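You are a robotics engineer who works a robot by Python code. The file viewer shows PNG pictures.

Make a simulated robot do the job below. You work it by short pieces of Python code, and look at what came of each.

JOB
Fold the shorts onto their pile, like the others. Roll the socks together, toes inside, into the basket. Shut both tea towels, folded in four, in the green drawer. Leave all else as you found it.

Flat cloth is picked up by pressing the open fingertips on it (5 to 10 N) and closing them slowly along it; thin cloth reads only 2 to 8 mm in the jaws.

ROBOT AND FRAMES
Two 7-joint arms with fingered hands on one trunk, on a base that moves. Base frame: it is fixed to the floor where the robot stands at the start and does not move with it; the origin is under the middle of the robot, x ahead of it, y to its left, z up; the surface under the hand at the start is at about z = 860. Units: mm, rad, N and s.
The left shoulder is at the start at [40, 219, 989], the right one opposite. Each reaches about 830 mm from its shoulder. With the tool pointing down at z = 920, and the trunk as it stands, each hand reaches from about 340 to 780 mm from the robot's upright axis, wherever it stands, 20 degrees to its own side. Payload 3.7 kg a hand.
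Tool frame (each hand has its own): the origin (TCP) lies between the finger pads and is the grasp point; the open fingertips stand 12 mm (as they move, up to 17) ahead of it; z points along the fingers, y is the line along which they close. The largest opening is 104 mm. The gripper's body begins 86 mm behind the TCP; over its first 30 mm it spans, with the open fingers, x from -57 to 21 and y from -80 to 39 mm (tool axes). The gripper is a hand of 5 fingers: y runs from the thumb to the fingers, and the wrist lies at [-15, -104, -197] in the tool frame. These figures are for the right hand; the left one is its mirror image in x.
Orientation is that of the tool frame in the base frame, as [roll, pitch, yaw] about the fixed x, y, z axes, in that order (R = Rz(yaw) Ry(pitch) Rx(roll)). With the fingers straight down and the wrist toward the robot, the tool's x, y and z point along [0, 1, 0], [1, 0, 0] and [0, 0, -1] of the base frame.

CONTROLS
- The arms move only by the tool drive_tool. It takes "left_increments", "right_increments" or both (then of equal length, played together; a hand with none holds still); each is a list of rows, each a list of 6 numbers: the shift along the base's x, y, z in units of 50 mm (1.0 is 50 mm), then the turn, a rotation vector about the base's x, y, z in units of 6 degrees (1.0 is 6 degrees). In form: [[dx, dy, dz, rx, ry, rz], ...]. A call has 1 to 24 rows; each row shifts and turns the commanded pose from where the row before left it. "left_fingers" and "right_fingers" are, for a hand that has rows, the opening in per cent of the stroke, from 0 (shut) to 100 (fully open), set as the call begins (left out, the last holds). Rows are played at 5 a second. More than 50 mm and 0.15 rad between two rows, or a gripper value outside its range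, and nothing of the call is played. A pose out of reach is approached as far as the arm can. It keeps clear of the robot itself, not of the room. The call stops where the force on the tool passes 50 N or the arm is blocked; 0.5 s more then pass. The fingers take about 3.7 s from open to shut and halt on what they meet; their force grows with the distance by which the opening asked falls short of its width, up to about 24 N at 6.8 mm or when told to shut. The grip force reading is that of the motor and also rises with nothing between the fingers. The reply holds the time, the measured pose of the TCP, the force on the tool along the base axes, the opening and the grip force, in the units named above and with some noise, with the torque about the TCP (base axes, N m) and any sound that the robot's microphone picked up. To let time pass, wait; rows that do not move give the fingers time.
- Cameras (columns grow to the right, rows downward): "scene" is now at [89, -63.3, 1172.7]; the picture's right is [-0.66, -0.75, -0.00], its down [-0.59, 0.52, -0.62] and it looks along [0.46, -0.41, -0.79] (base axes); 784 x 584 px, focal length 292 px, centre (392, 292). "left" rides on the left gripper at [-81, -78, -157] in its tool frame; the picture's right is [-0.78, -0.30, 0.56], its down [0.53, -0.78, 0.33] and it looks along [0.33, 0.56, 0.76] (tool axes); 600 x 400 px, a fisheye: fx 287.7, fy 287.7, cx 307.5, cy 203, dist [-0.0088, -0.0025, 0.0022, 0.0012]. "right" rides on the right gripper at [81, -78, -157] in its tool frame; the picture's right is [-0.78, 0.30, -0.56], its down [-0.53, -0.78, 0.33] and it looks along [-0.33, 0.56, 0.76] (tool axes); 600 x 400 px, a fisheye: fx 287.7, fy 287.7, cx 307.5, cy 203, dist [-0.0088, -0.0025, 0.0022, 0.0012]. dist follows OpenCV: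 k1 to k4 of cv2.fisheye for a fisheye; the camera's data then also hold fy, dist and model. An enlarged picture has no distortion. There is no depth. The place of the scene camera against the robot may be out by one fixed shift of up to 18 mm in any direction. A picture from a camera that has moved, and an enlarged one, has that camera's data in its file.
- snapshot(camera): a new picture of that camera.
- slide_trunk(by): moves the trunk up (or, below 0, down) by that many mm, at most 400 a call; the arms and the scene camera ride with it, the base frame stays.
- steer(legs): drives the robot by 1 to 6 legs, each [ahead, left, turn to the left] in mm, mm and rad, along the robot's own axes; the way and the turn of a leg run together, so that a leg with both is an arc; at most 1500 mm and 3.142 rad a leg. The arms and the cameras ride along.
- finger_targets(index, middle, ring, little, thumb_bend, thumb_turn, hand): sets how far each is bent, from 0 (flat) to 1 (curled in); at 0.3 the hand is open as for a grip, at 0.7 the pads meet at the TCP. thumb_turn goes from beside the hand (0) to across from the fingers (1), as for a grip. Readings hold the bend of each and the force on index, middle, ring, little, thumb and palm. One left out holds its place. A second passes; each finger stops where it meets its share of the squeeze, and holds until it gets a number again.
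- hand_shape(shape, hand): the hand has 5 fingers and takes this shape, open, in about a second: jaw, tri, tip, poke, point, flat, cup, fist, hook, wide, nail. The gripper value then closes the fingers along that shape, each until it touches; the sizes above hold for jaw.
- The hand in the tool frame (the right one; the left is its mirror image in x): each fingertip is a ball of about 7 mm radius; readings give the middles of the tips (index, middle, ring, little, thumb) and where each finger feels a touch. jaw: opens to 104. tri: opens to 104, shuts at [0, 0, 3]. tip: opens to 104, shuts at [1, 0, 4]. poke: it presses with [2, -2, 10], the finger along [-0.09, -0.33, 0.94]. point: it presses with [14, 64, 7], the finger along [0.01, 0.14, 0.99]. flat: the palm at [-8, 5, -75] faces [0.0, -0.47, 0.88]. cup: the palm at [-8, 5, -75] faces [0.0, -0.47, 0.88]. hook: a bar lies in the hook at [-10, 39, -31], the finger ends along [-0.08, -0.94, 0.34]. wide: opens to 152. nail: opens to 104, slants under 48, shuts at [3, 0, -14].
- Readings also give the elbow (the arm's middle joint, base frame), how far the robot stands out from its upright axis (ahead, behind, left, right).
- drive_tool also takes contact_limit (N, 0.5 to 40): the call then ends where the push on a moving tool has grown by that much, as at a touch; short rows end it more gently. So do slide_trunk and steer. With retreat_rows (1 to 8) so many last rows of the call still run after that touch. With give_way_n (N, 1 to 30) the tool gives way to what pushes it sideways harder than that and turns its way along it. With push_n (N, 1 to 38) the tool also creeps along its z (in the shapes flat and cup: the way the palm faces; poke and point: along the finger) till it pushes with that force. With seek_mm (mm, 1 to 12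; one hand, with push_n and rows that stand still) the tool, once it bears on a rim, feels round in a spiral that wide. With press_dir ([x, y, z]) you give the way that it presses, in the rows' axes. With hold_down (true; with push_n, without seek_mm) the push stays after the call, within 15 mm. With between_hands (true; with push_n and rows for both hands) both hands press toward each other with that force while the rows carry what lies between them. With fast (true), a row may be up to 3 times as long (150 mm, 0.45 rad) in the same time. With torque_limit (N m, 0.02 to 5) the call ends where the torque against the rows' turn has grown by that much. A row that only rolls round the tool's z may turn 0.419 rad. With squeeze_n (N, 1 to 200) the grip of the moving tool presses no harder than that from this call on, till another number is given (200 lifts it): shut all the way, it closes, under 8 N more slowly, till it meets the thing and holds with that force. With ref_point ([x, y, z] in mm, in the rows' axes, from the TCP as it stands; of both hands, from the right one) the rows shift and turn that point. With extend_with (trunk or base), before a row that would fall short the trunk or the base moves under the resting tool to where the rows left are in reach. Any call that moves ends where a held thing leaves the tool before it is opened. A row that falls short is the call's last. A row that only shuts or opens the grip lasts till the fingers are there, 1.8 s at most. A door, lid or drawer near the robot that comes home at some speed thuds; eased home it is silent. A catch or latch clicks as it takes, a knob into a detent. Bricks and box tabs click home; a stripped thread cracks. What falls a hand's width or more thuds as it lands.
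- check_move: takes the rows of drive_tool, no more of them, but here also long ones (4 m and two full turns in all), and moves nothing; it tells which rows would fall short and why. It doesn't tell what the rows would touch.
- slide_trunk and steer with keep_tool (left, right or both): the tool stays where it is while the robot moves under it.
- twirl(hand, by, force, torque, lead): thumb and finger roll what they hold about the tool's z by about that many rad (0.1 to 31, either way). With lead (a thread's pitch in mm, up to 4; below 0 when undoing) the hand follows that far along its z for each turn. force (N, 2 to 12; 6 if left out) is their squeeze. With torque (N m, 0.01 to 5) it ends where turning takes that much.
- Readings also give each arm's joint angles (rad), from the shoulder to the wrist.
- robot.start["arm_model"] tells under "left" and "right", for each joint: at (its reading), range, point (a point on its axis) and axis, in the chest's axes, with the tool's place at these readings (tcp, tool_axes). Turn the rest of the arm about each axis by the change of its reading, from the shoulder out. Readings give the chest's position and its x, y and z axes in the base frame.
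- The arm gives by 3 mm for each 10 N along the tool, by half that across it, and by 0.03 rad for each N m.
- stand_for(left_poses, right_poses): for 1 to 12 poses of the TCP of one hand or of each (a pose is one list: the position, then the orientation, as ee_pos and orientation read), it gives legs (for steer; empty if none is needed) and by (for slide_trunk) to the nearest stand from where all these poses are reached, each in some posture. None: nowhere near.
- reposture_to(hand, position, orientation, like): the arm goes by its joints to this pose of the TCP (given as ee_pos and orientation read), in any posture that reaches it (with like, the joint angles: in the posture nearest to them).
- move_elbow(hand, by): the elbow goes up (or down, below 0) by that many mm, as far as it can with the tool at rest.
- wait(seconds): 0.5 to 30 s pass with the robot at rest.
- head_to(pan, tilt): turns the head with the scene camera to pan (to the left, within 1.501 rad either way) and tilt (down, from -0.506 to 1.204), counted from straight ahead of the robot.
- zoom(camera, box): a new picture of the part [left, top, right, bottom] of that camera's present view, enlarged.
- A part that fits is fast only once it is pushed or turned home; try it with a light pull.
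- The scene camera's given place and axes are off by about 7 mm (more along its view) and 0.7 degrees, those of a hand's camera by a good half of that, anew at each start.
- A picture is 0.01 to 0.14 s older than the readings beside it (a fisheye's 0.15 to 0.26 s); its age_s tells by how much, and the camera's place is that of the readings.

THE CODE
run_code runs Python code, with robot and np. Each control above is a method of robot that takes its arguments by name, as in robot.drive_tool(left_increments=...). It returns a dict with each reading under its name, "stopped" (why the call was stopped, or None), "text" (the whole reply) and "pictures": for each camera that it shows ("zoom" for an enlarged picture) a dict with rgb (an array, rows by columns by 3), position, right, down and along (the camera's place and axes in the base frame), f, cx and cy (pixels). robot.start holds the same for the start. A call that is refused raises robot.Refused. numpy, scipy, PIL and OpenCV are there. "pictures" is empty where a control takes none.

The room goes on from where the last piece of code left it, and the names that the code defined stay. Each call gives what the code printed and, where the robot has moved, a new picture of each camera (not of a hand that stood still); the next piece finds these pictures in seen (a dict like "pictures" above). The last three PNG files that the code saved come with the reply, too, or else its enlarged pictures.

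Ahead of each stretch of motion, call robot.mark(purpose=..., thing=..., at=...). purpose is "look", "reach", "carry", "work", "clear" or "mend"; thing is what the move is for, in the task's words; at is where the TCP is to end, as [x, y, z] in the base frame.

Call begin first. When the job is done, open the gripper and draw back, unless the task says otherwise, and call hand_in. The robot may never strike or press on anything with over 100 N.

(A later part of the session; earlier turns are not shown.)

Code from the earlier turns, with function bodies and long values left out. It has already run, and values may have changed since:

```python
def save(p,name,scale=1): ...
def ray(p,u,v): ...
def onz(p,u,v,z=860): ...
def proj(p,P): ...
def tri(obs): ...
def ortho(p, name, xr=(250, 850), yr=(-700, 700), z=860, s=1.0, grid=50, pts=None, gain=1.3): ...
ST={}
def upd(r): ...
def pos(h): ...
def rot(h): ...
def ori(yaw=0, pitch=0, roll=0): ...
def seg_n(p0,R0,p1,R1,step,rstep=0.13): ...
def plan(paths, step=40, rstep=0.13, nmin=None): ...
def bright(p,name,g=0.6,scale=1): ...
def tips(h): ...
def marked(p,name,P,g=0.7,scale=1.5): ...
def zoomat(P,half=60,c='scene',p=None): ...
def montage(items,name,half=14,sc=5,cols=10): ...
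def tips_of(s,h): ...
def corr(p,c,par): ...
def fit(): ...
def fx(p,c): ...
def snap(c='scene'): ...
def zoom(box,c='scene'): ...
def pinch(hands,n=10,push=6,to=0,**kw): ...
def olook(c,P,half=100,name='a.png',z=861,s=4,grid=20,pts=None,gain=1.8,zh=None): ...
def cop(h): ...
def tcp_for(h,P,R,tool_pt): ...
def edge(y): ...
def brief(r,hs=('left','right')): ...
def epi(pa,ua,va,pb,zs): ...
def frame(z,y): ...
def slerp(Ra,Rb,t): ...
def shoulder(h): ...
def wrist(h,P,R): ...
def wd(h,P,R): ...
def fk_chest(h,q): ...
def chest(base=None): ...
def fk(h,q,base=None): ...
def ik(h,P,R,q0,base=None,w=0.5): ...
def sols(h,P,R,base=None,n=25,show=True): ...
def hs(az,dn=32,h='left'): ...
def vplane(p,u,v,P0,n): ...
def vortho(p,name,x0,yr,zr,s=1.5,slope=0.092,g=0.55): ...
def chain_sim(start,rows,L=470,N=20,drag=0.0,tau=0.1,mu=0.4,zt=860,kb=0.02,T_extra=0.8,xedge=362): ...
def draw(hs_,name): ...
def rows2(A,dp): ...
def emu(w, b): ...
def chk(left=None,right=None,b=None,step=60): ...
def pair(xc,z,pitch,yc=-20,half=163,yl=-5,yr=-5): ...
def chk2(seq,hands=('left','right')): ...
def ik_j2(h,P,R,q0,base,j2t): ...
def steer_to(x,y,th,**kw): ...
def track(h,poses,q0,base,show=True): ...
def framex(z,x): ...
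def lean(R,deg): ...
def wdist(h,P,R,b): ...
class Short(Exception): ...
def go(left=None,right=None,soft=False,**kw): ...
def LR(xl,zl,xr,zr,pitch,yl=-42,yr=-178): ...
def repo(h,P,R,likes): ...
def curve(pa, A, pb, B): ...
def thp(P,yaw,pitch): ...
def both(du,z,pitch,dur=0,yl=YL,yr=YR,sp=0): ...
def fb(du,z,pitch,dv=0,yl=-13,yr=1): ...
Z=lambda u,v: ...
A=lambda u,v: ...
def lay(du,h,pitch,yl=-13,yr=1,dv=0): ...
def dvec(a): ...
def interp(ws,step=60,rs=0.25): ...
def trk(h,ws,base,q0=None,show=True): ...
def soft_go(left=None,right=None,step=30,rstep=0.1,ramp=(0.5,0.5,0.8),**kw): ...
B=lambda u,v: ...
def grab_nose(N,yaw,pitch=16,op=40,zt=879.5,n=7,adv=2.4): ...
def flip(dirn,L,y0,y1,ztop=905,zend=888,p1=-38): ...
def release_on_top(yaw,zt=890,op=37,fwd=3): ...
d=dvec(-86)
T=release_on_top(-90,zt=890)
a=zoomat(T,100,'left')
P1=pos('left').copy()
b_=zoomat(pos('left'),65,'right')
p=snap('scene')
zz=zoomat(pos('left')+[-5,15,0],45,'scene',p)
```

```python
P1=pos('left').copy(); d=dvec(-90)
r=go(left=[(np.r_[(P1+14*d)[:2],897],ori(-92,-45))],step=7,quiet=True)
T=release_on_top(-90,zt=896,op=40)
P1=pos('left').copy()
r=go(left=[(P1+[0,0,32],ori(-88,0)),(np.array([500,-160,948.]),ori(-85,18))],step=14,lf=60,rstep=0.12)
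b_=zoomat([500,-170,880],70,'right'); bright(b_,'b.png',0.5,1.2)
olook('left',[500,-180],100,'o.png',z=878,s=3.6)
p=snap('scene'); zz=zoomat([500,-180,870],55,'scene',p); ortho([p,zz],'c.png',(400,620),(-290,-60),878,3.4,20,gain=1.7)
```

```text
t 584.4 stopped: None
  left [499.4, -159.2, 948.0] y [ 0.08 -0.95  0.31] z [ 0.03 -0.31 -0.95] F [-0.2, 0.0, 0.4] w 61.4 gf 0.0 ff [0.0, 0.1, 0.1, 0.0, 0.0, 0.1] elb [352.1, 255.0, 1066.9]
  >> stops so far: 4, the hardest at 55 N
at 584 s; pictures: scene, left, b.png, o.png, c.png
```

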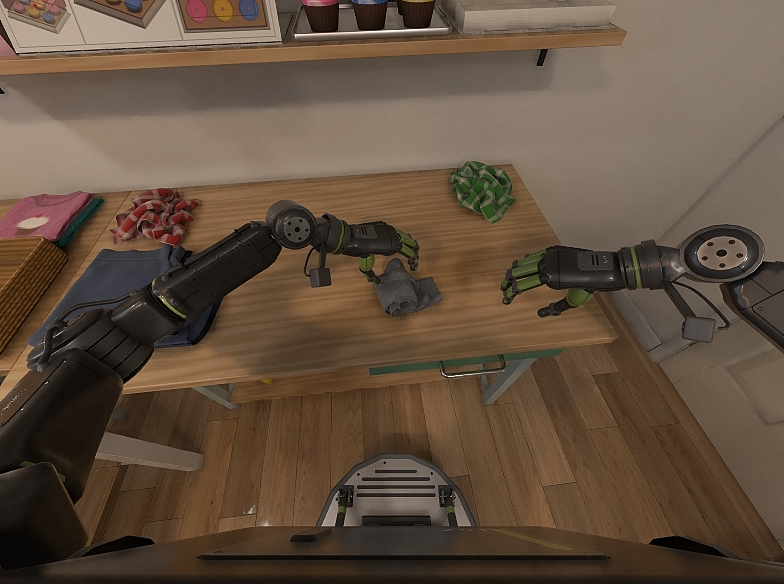

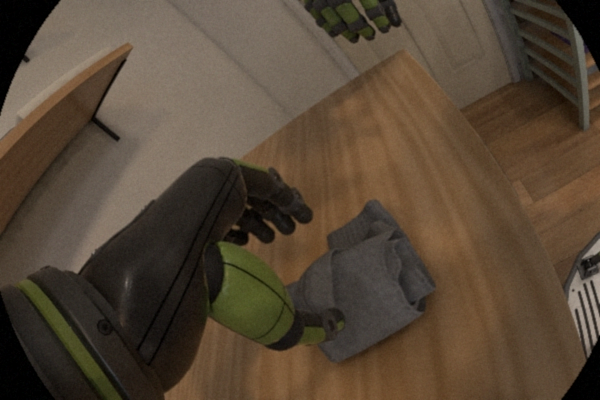

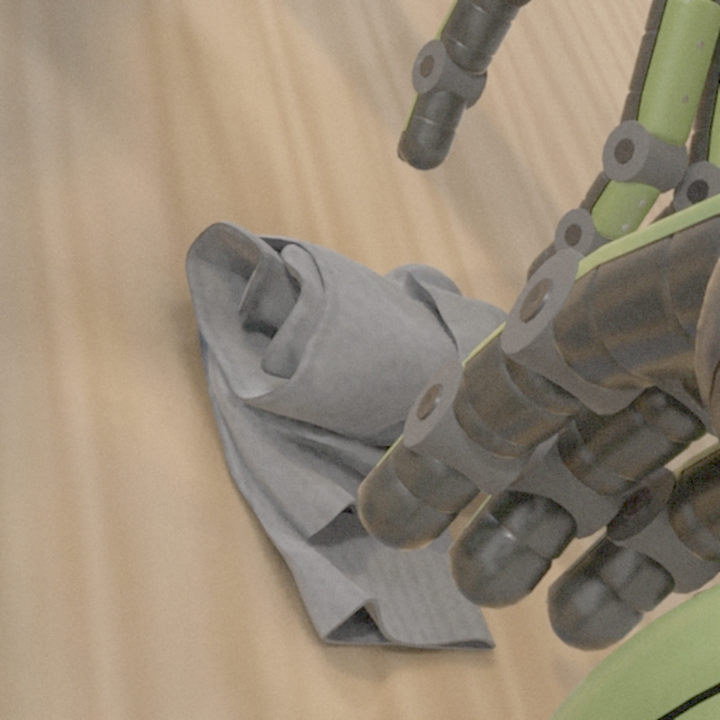

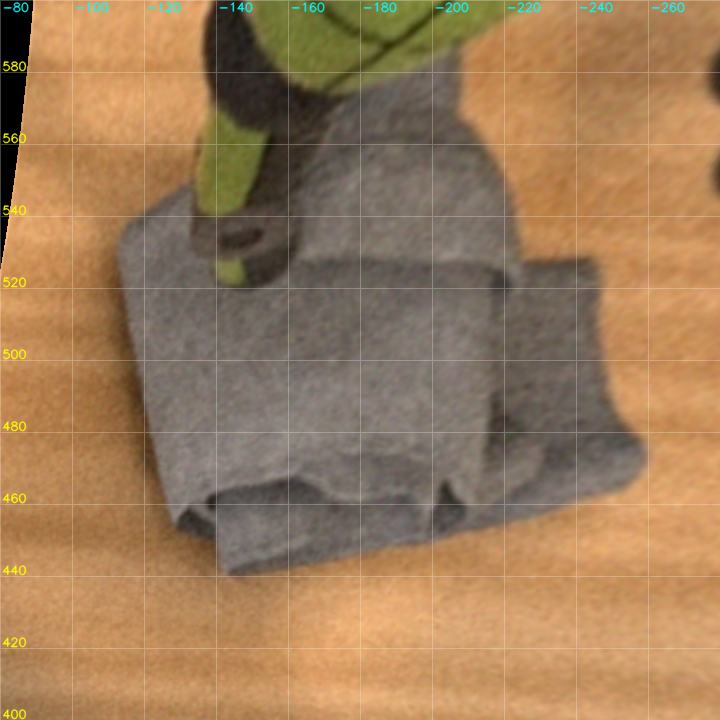

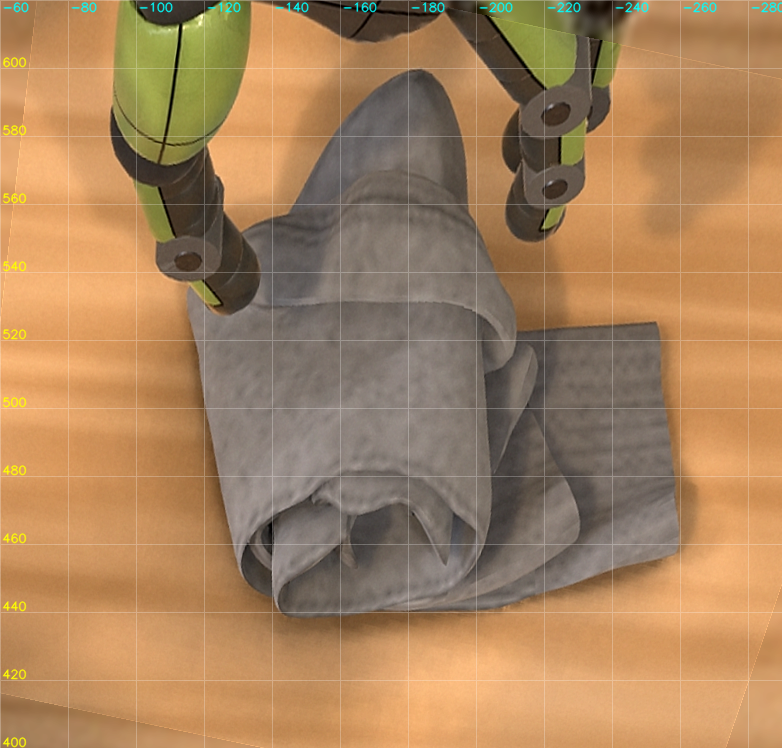

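```python
ps=snap('scene'); pl=snap('left'); pr=snap('right')
bright(ps,'a.png',0.6,1.5); bright(pl,'b.png',0.6,1.5); bright(pr,'c.png',0.6,1.5)
```

```text
at 584 s; pictures: a.png, b.png, c.png
```

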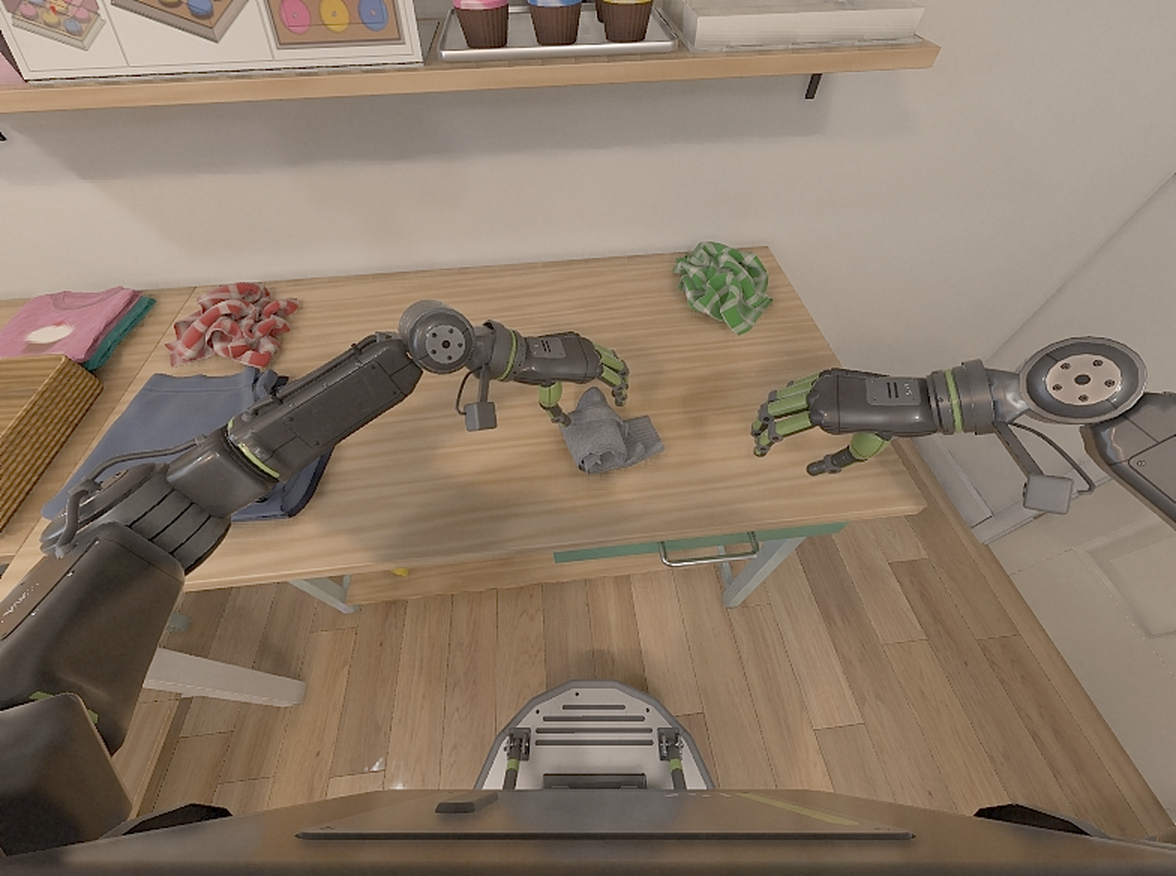

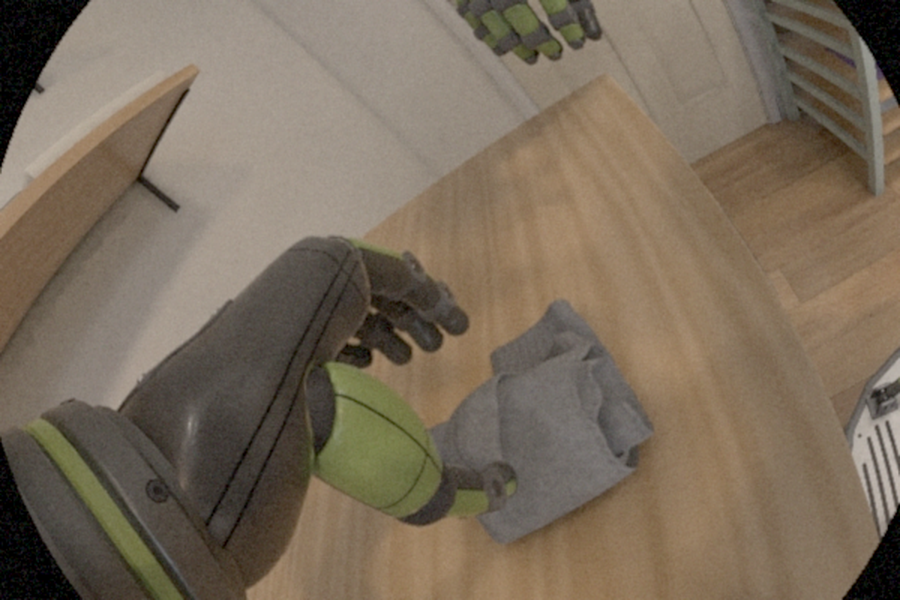

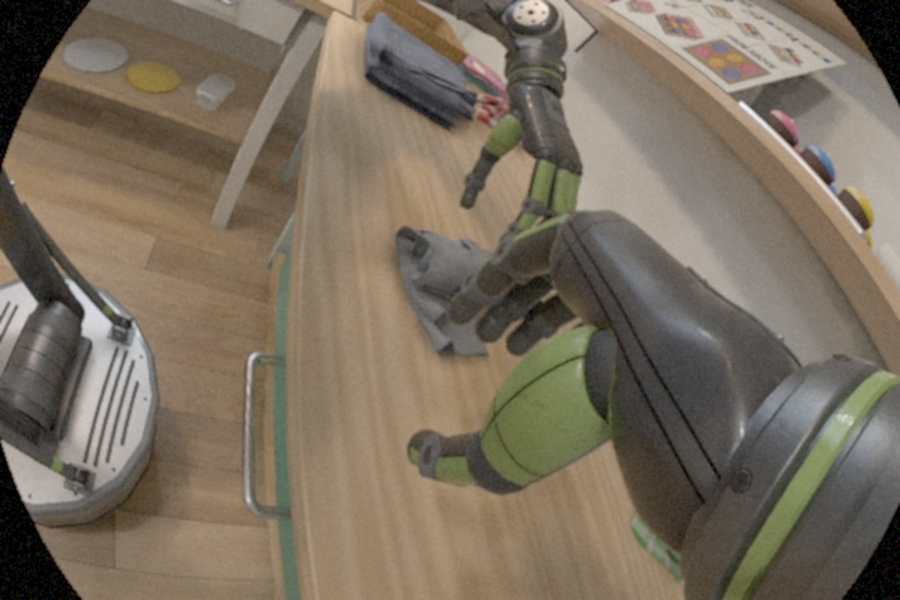

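```python
z1=zoomat([500,-180,875],55,'scene'); bright(z1,'a.png',0.6,1)
z2=zoomat([500,-180,875],100,'left'); bright(z2,'b.png',0.6,1)
z3=zoomat([480,-180,875],70,'right'); bright(z3,'c.png',0.6,1)
print(pos('left'),pos('right'),ST['robot x, y, heading'])
print([k for k in ST])
```

```text
[ 499.4 -159.2  948. ] [ 351.4 -355.5  989.8] [17.1, -63.5, -0.194]
['stopped', 't', 'left_ee_pos', 'left_orientation', 'left_ft_force', 'left_ft_torque', 'left_grip_width', 'left_grip_force', 'left_shape', 'left_bend', 'left_finger forces', 'left_fingertips', 'left_joint angles', 'left_elbow', 'right_ee_pos', 'right_orientation', 'right_ft_force', 'right_ft_torque', 'right_grip_width', 'right_grip_force', 'right_shape', 'right_bend', 'right_finger forces', 'right_fingertips', 'right_joint angles', 'right_elbow', 'trunk travel left (down, up)', 'robot x, y, heading', 'stands out', 'chest position', 'chest axes', 'head pan, tilt', "left joints allow a turn about the tool's z of", 'stopped in row 7 (left hand)', 'stopped in row 4 (left hand)', 'left_mean force', 'right_mean force', 'stopped in row 5 (left hand)', 'left_touch', 'left hand out of reach, approached as far as the arm can', 'stopped in row 2 (left hand)', "right joints allow a turn about the tool's z of", 'right hand out of reach, approached as far as the arm can', 'stops so far', 'stopped in leg 1', 'the right forearm leant on something, up to 29 N', 'stopped (right hand)', 'the right forearm leant on something, up to 21 N', 'stopped in row 2 (right hand)', 'right_touch']
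at 584 s; pictures: a.png, b.png, c.png
```

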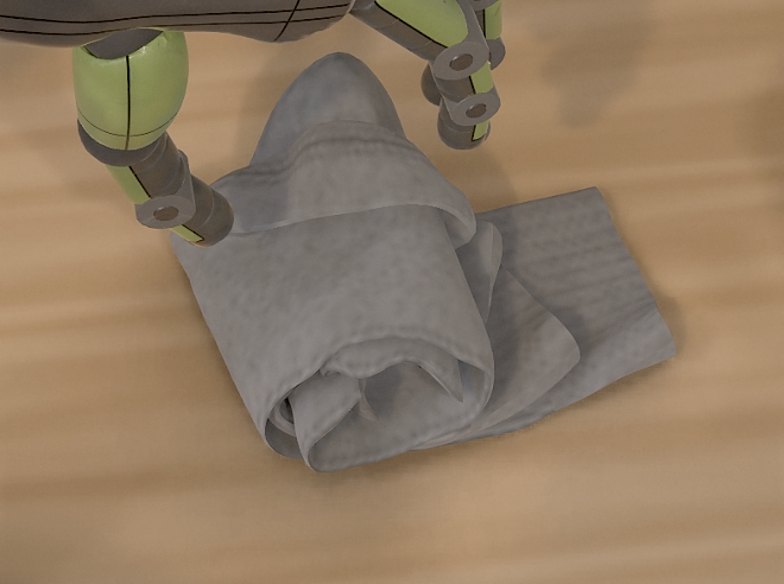

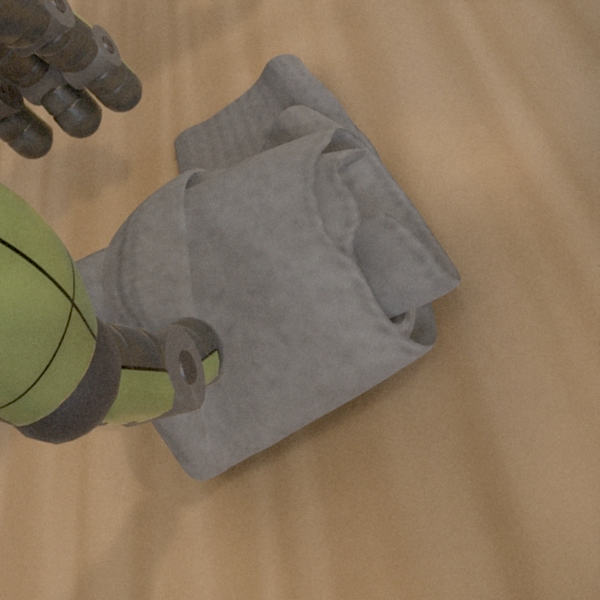

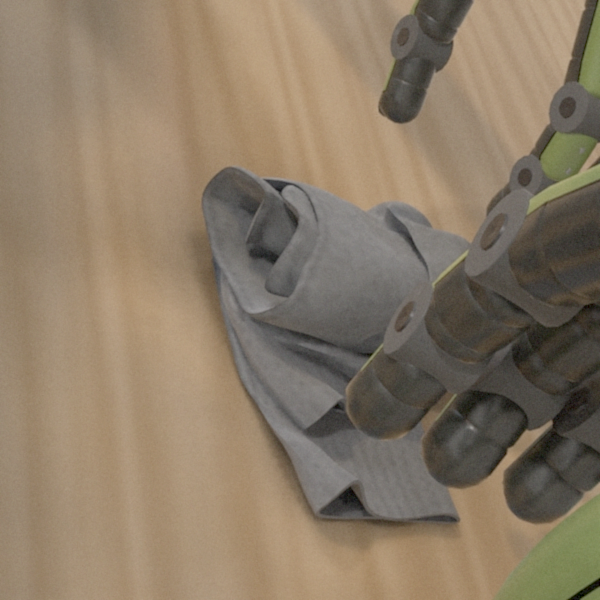

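```python
N=np.array([492,-122]); yaw=-84; pitch=24; op=55
d=dvec(yaw); w=(op*1.04+14)/2; P=np.r_[N[:2],885]+(w*np.cos(np.radians(pitch))-12)*d; print(P)
Pg=P+d*2.4*9; Pg[2]=872
L=100; dd=dvec(-90)
WL=[(P,ori(yaw,pitch)),(Pg,ori(yaw,pitch)),(np.r_[(Pg+0.15*L*dd)[:2],905],ori(-86,2)),(np.r_[(Pg+0.55*L*dd)[:2],925],ori(-88,-20)),(np.r_[(Pg+L*dd)[:2],900],ori(-90,-42))]
b=tuple(ST['robot x, y, heading'])+(ST['chest position'][2],)
trk('left',[(pos('left'),rot('left'))]+WL,b)
chk(left=WL)
ortho([ps,z1],'a.png',xr=(400,640),yr=(-300,-60),z=875,s=3.5,grid=20,gain=1.6)
ortho([pl,z2],'b.png',xr=(400,640),yr=(-300,-60),z=875,s=3.5,grid=20,gain=1.9)
```

```text
[ 494.14515594 -142.40979543  885.        ]
l [ 499. -159.  948.] [ 0.92  0.55 -1.02  1.66  1.45 -0.88 -0.51] err 0 marg 0.86 elb [ 352.  251. 1058.]
l [ 494. -142.  885.] [ 0.65  0.55 -0.87  1.61  1.49 -0.8  -0.78] err 0 marg 0.87 elb [ 305.  260. 1005.]
l [ 496. -164.  872.] [ 0.65  0.47 -0.87  1.54  1.45 -0.8  -0.8 ] err 0 marg 0.87 elb [306. 238. 996.]
l [ 496. -179.  905.] [ 1.03  0.38 -1.16  1.5   1.29 -1.06 -0.37] err 0 marg 0.79 elb [ 375.  196. 1070.]
l [ 496. -219.  925.] [ 1.35  0.06 -1.47  1.14  1.42 -1.28 -0.28] err 0 marg 0.46 elb [ 404.   86. 1152.]
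l [ 496. -264.  900.] [ 1.37 -0.4  -1.57  0.48  1.37 -1.45 -0.48] err 26 marg 0.0 elb [ 344.  -47. 1162.]
None left hand would fall short: row 5 (row 5: joint 2 at its end (1 is at the shoulder); short by 11.0 mm and 0.087 rad; no clear posture reaches the last pose from here; it does with the base 100.0 mm ah
at 584 s; pictures: scene, a.png, b.png
```

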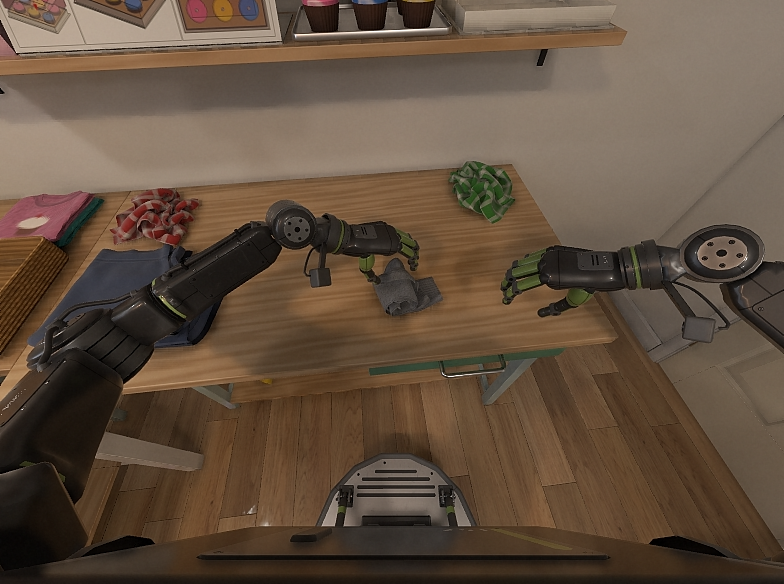

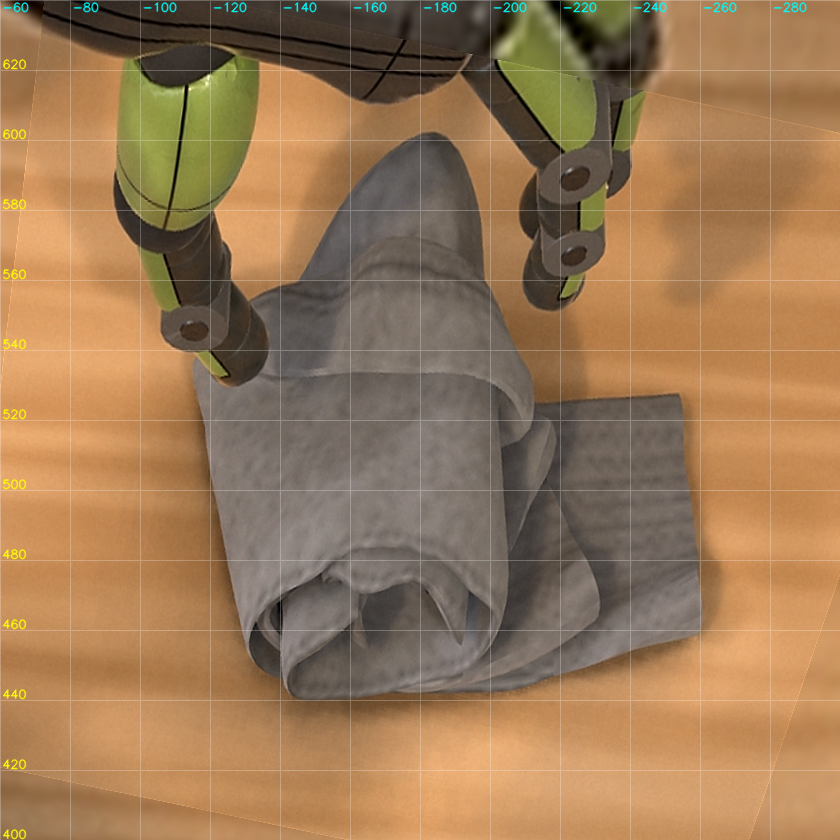

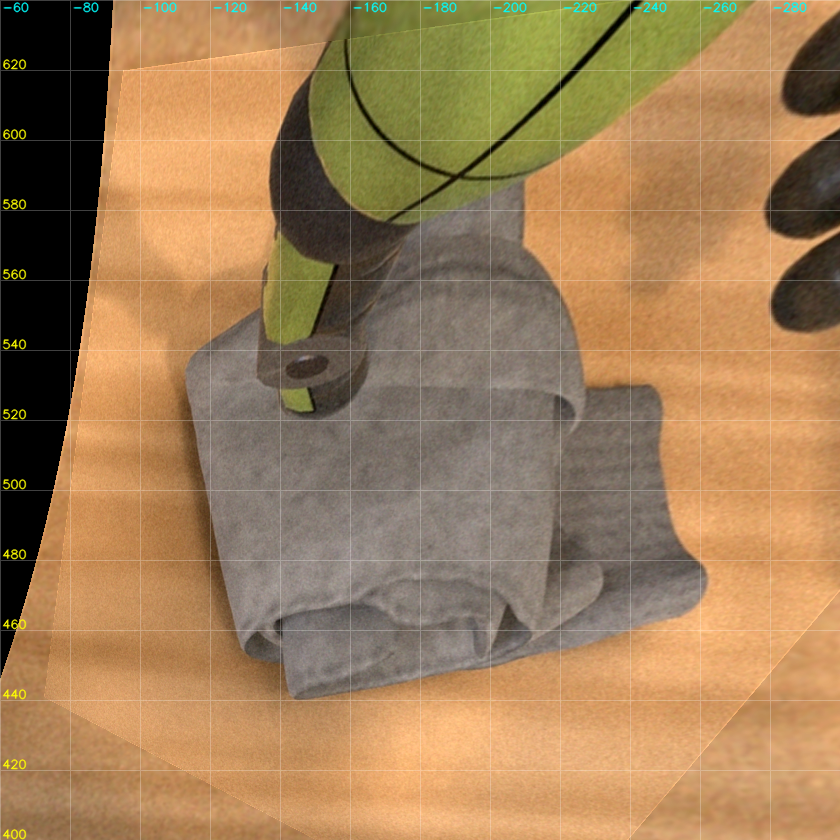

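```python
L=78
for p1,y1,ze in [(-42,-90,900),(-38,-88,898),(-35,-88,898)]:
    WL=[(P,ori(yaw,pitch)),(Pg,ori(yaw,pitch)),(np.r_[(Pg+0.15*L*dd)[:2],905],ori(-85,2)),(np.r_[(Pg+0.55*L*dd)[:2],922],ori(-87,p1/2)),(np.r_[(Pg+L*dd)[:2],ze],ori(y1,p1))]
    trk('left',[(pos('left'),rot('left'))]+WL,b)
    chk(left=WL)
```

```text
l [ 499. -159.  948.] [ 0.92  0.55 -1.02  1.66  1.45 -0.88 -0.51] err 0 marg 0.86 elb [ 352.  251. 1058.]
l [ 494. -142.  885.] [ 0.65  0.55 -0.87  1.61  1.49 -0.8  -0.78] err 0 marg 0.87 elb [ 305.  260. 1005.]
l [ 496. -164.  872.] [ 0.65  0.47 -0.87  1.54  1.45 -0.8  -0.8 ] err 0 marg 0.87 elb [306. 238. 996.]
l [ 496. -176.  905.] [ 1.02  0.4  -1.16  1.52  1.27 -1.06 -0.35] err 0 marg 0.8 elb [ 374.  199. 1069.]
l [ 496. -207.  922.] [ 1.35  0.09 -1.47  1.18  1.41 -1.29 -0.26] err 0 marg 0.49 elb [ 405.   95. 1152.]
l [ 496. -242.  900.] [ 1.36 -0.4  -1.57  0.44  1.37 -1.49 -0.52] err 9 marg 0.0 elb [ 344.  -47. 1161.]
None every row is in reach
l [ 499. -159.  948.] [ 0.92  0.55 -1.02  1.66  1.45 -0.88 -0.51] err 0 marg 0.86 elb [ 352.  251. 1058.]
l [ 494. -142.  885.] [ 0.65  0.55 -0.87  1.61  1.49 -0.8  -0.78] err 0 marg 0.87 elb [ 305.  260. 1005.]
l [ 496. -164.  872.] [ 0.65  0.47 -0.87  1.54  1.45 -0.8  -0.8 ] err 0 marg 0.87 elb [306. 238. 996.]
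l [ 496. -176.  905.] [ 1.02  0.4  -1.16  1.52  1.27 -1.06 -0.35] err 0 marg 0.8 elb [ 374.  199. 1069.]
l [ 496. -207.  922.] [ 1.34  0.12 -1.46  1.21  1.4  -1.27 -0.26] err 0 marg 0.52 elb [ 405.  103. 1148.]
l [ 496. -242.  898.] [ 1.35 -0.38 -1.52  0.46  1.35 -1.46 -0.5 ] err 0 marg 0.03 elb [ 349.  -40. 1158.]
None every row is in reach
l [ 499. -159.  948.] [ 0.92  0.55 -1.02  1.66  1.45 -0.88 -0.51] err 0 marg 0.86 elb [ 352.  251. 1058.]
l [ 494. -142.  885.] [ 0.65  0.55 -0.87  1.61  1.49 -0.8  -0.78] err 0 marg 0.87 elb [ 305.  260. 1005.]
l [ 496. -164.  872.] [ 0.65  0.47 -0.87  1.54  1.45 -0.8  -0.8 ] err 0 marg 0.87 elb [306. 238. 996.]
l [ 496. -176.  905.] [ 1.02  0.4  -1.16  1.52  1.27 -1.06 -0.35] err 0 marg 0.8 elb [ 374.  199. 1069.]
l [ 496. -207.  922.] [ 1.32  0.13 -1.44  1.23  1.39 -1.25 -0.26] err 0 marg 0.53 elb [ 405.  109. 1144.]
l [ 496. -242.  898.] [ 1.35 -0.29 -1.53  0.6   1.38 -1.43 -0.44] err 0 marg 0.11 elb [ 363.  -19. 1156.]
None every row is in reach
at 584 s; pictures: scene
```

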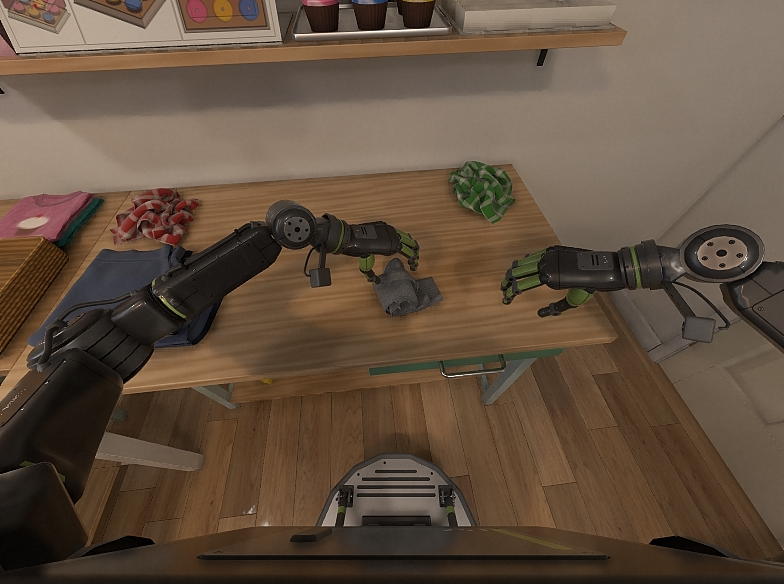

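```python
robot.mark(purpose='reach',thing='socks',at=[496,-160,875])
grab_nose((492,-122),-84,pitch=24,op=55,zt=885,n=8,adv=2.2)
z1=zoomat([500,-180,875],55,'scene'); bright(z1,'a.png',0.6,1)
z2=zoomat([500,-170,875],100,'left'); bright(z2,'b.png',0.6,1)
z3=zoomat([480,-170,875],70,'right'); bright(z3,'c.png',0.6,1)
```

```text
[ 495.  -142.8  885.1] [0.0, 0.0, 0.1, 0.0, 0.0, 0.0] [-0.3, 0.0, 1.1]
t 590.4 stopped: None
  left [496.5, -160.8, 883.9] y [ 0.09 -0.91  0.41] z [ 0.04 -0.4  -0.91] F [-0.1, 0.1, 5.4] w 2.0 gf 23.6 ff [0.0, 0.0, 0.0, 0.0, 0.0, 0.0] elb [321.9, 256.1, 1026.0]
  >> left_mean force: [-0.38, -0.08, 6.2]
  >> right_mean force: [-0.19, 0.59, 0.36]
  >> stops so far: 4, the hardest at 55 N
[[-7.1, 9.7, 5.1], [9.4, 7.0, 2.4], [28.1, 2.9, 0.3], [43.4, 2.8, -11.8], [-0.5, -14.5, 2.4]]
at 591 s; pictures: scene, left, a.png, b.png, c.png
```

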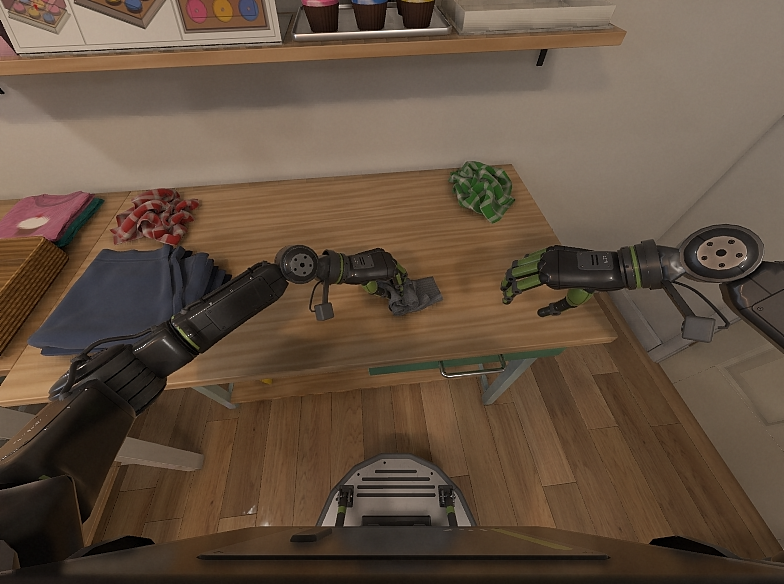

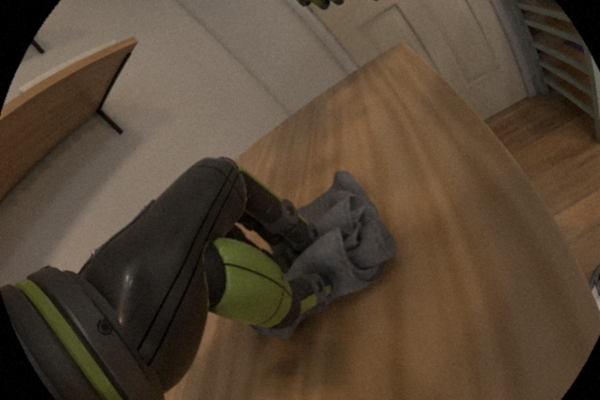

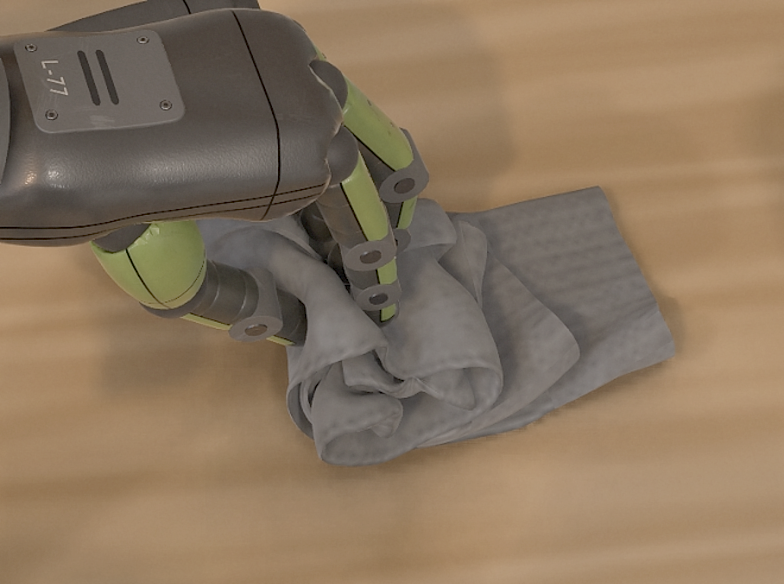

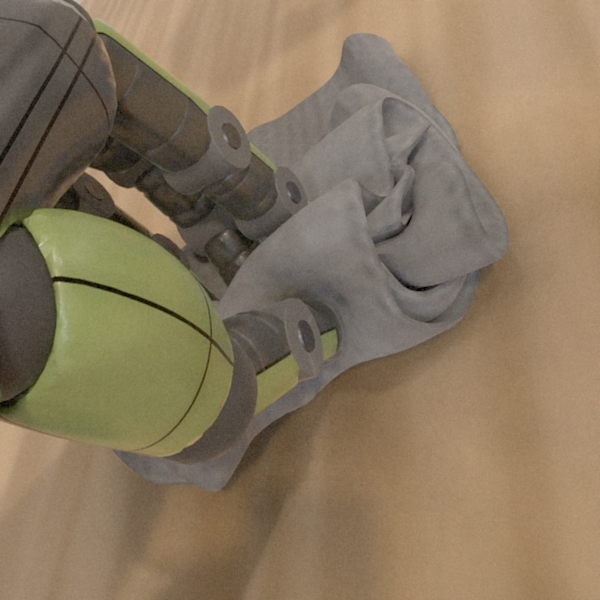

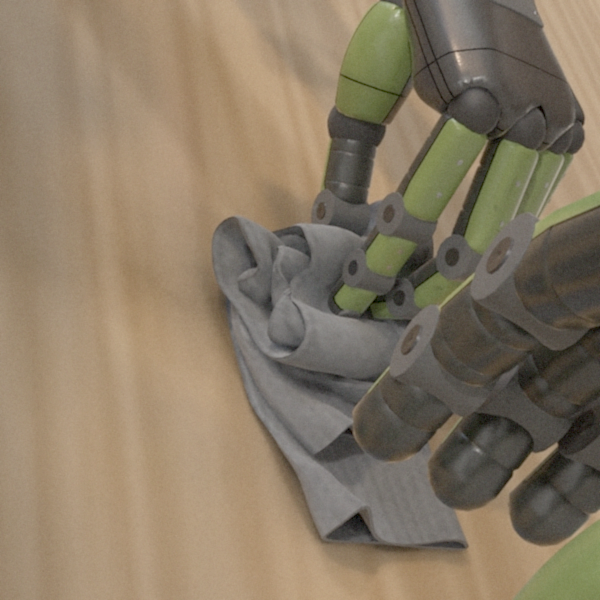

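```python
robot.mark(purpose='work',thing='socks',at=[496,-240,900])
r=flip(-90,79,-85,-88,ztop=924,zend=902,p1=-38)
z1=zoomat([500,-220,875],55,'scene'); bright(z1,'a.png',0.6,1)
z2=zoomat([500,-220,875],100,'left'); bright(z2,'b.png',0.6,1)
z3=zoomat([480,-220,875],80,'right'); bright(z3,'c.png',0.6,1)
```

```text
t 594.0 stopped: None
  left [497.0, -239.6, 899.5] y [ 0.03 -0.79 -0.62] z [-0.02  0.62 -0.79] F [0.3, -0.6, -0.7] w 0.0 gf 23.0 ff [0.0, 0.0, 0.1, 0.0, 0.0, 0.0] elb [357.0, -29.0, 1156.0]
  >> stops so far: 4, the hardest at 55 N
at 594 s; pictures: scene, left, a.png, b.png, c.png
```

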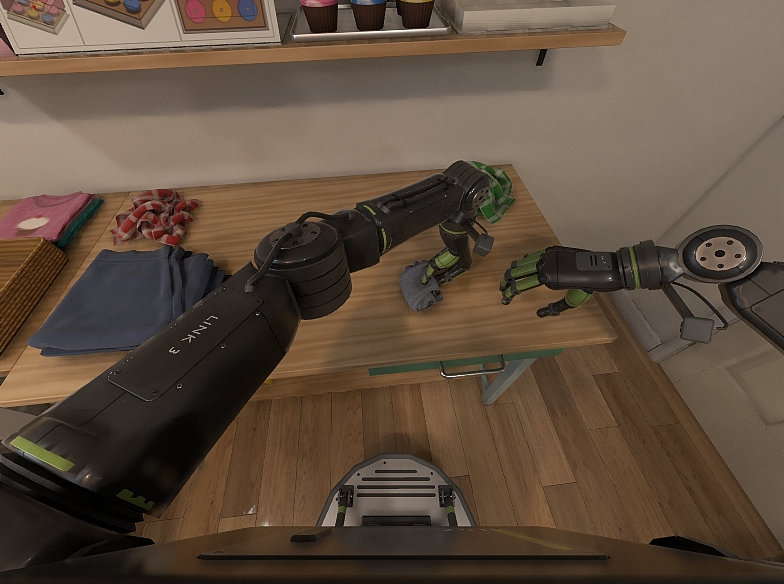

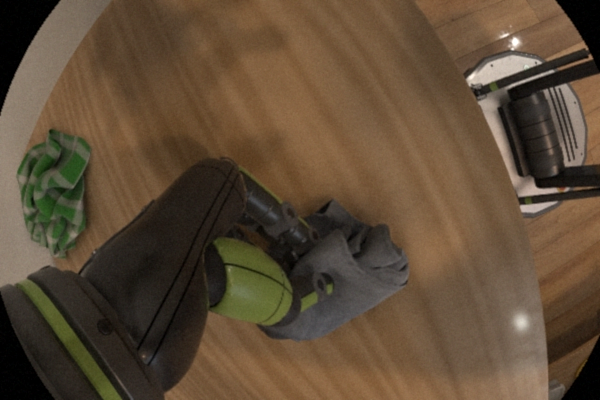

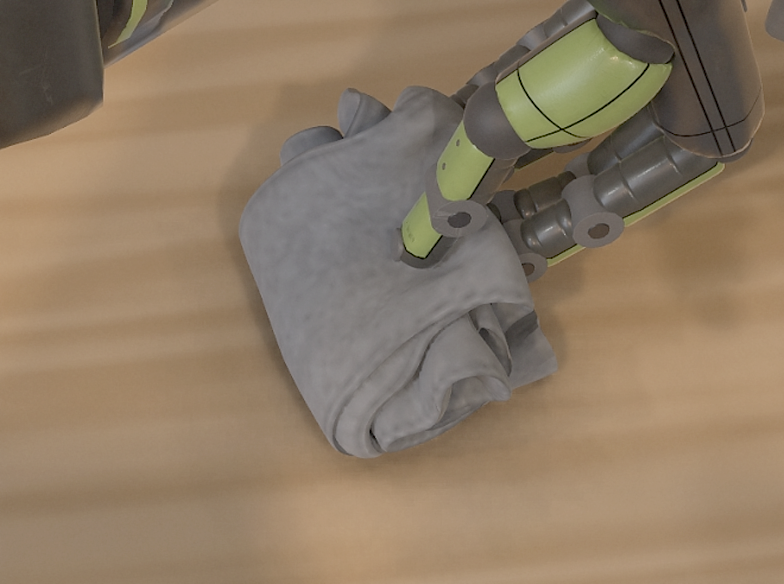

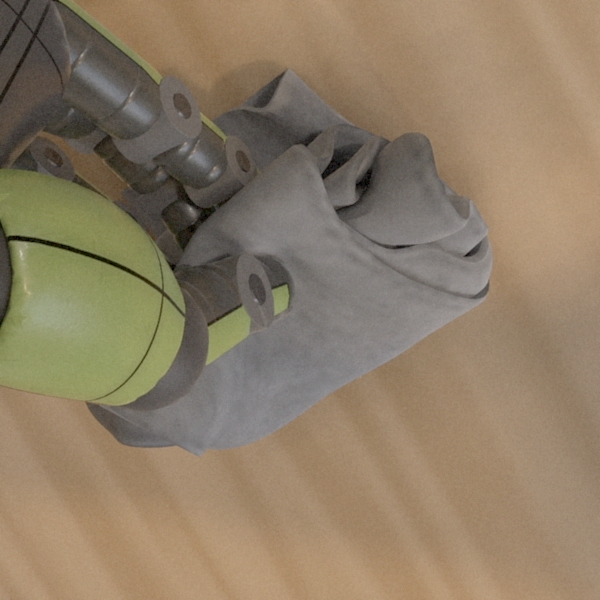

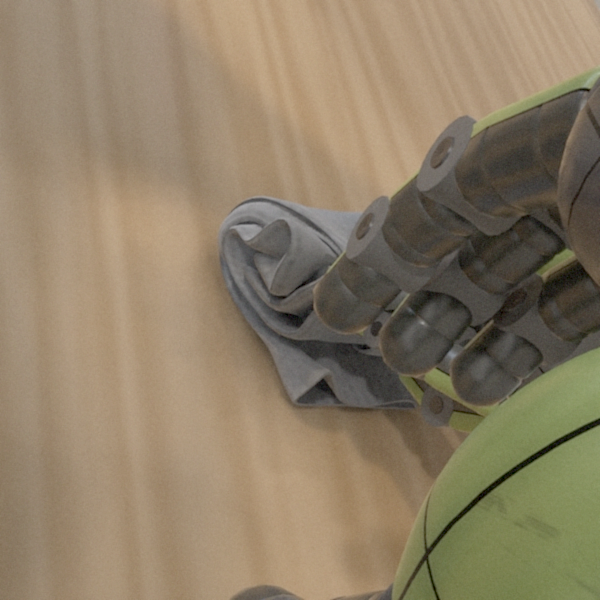

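```python
robot.mark(purpose='clear',thing='socks',at=[497,-225,945])
print(tips('left').round())
T=release_on_top(-88,zt=896,op=37,fwd=6)
print(pos('left'),tips('left').round())
z1=zoomat([500,-220,875],55,'scene'); bright(z1,'a.png',0.6,1)
z2=zoomat([500,-220,875],100,'left'); bright(z2,'b.png',0.6,1)
```

```text
[[ 490. -242.  893.]
 [ 507. -241.  894.]
 [ 524. -238.  900.]
 [ 541. -247.  908.]
 [ 496. -226.  906.]]
[ 495.7 -257.9  896.2] [[ 491. -284.  888.]
 [ 508. -284.  889.]
 [ 525. -284.  892.]
 [ 539. -285.  904.]
 [ 495. -230.  897.]]
at 596 s; pictures: scene, left, a.png, b.png
```

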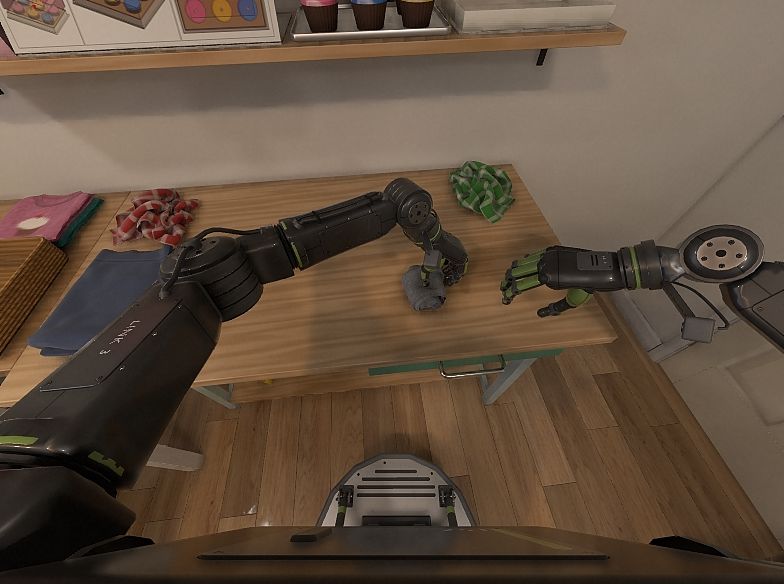

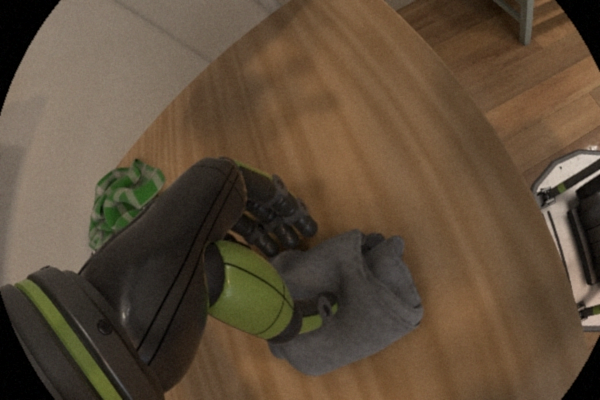

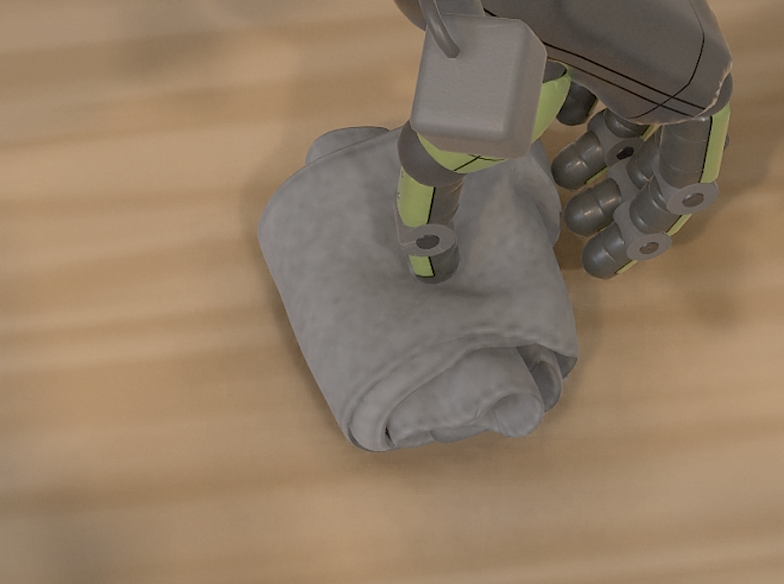

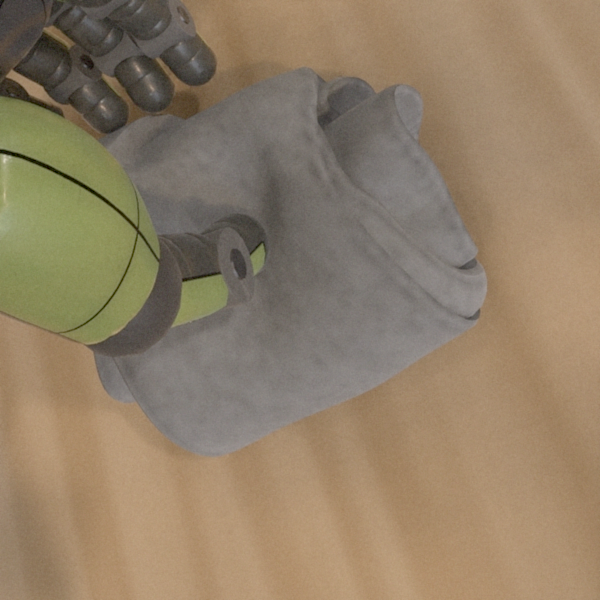

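```python
robot.mark(purpose='reach',thing='socks',at=[497,-205,945])
go(left=[((496,-254,925),ori(-88,-4)),((497,-232,948),ori(-87,10)),((497,-208,948),ori(-86,22))],step=20,lf=58,quiet=True)
ps=snap('scene'); pl=snap('left')
z1=zoomat([500,-220,875],55,'scene'); z2=zoomat([500,-220,875],100,'left'); z3=zoomat([480,-220,875],80,'right'); bright(z3,'c.png',0.6,1)
ortho([ps,z1],'a.png',xr=(400,640),yr=(-340,-100),z=878,s=3.5,grid=20,gain=1.6)
ortho([pl,z2],'b.png',xr=(400,640),yr=(-340,-100),z=878,s=3.5,grid=20,gain=1.9)
```

```text
at 598 s; pictures: scene, left, c.png, a.png, b.png
```

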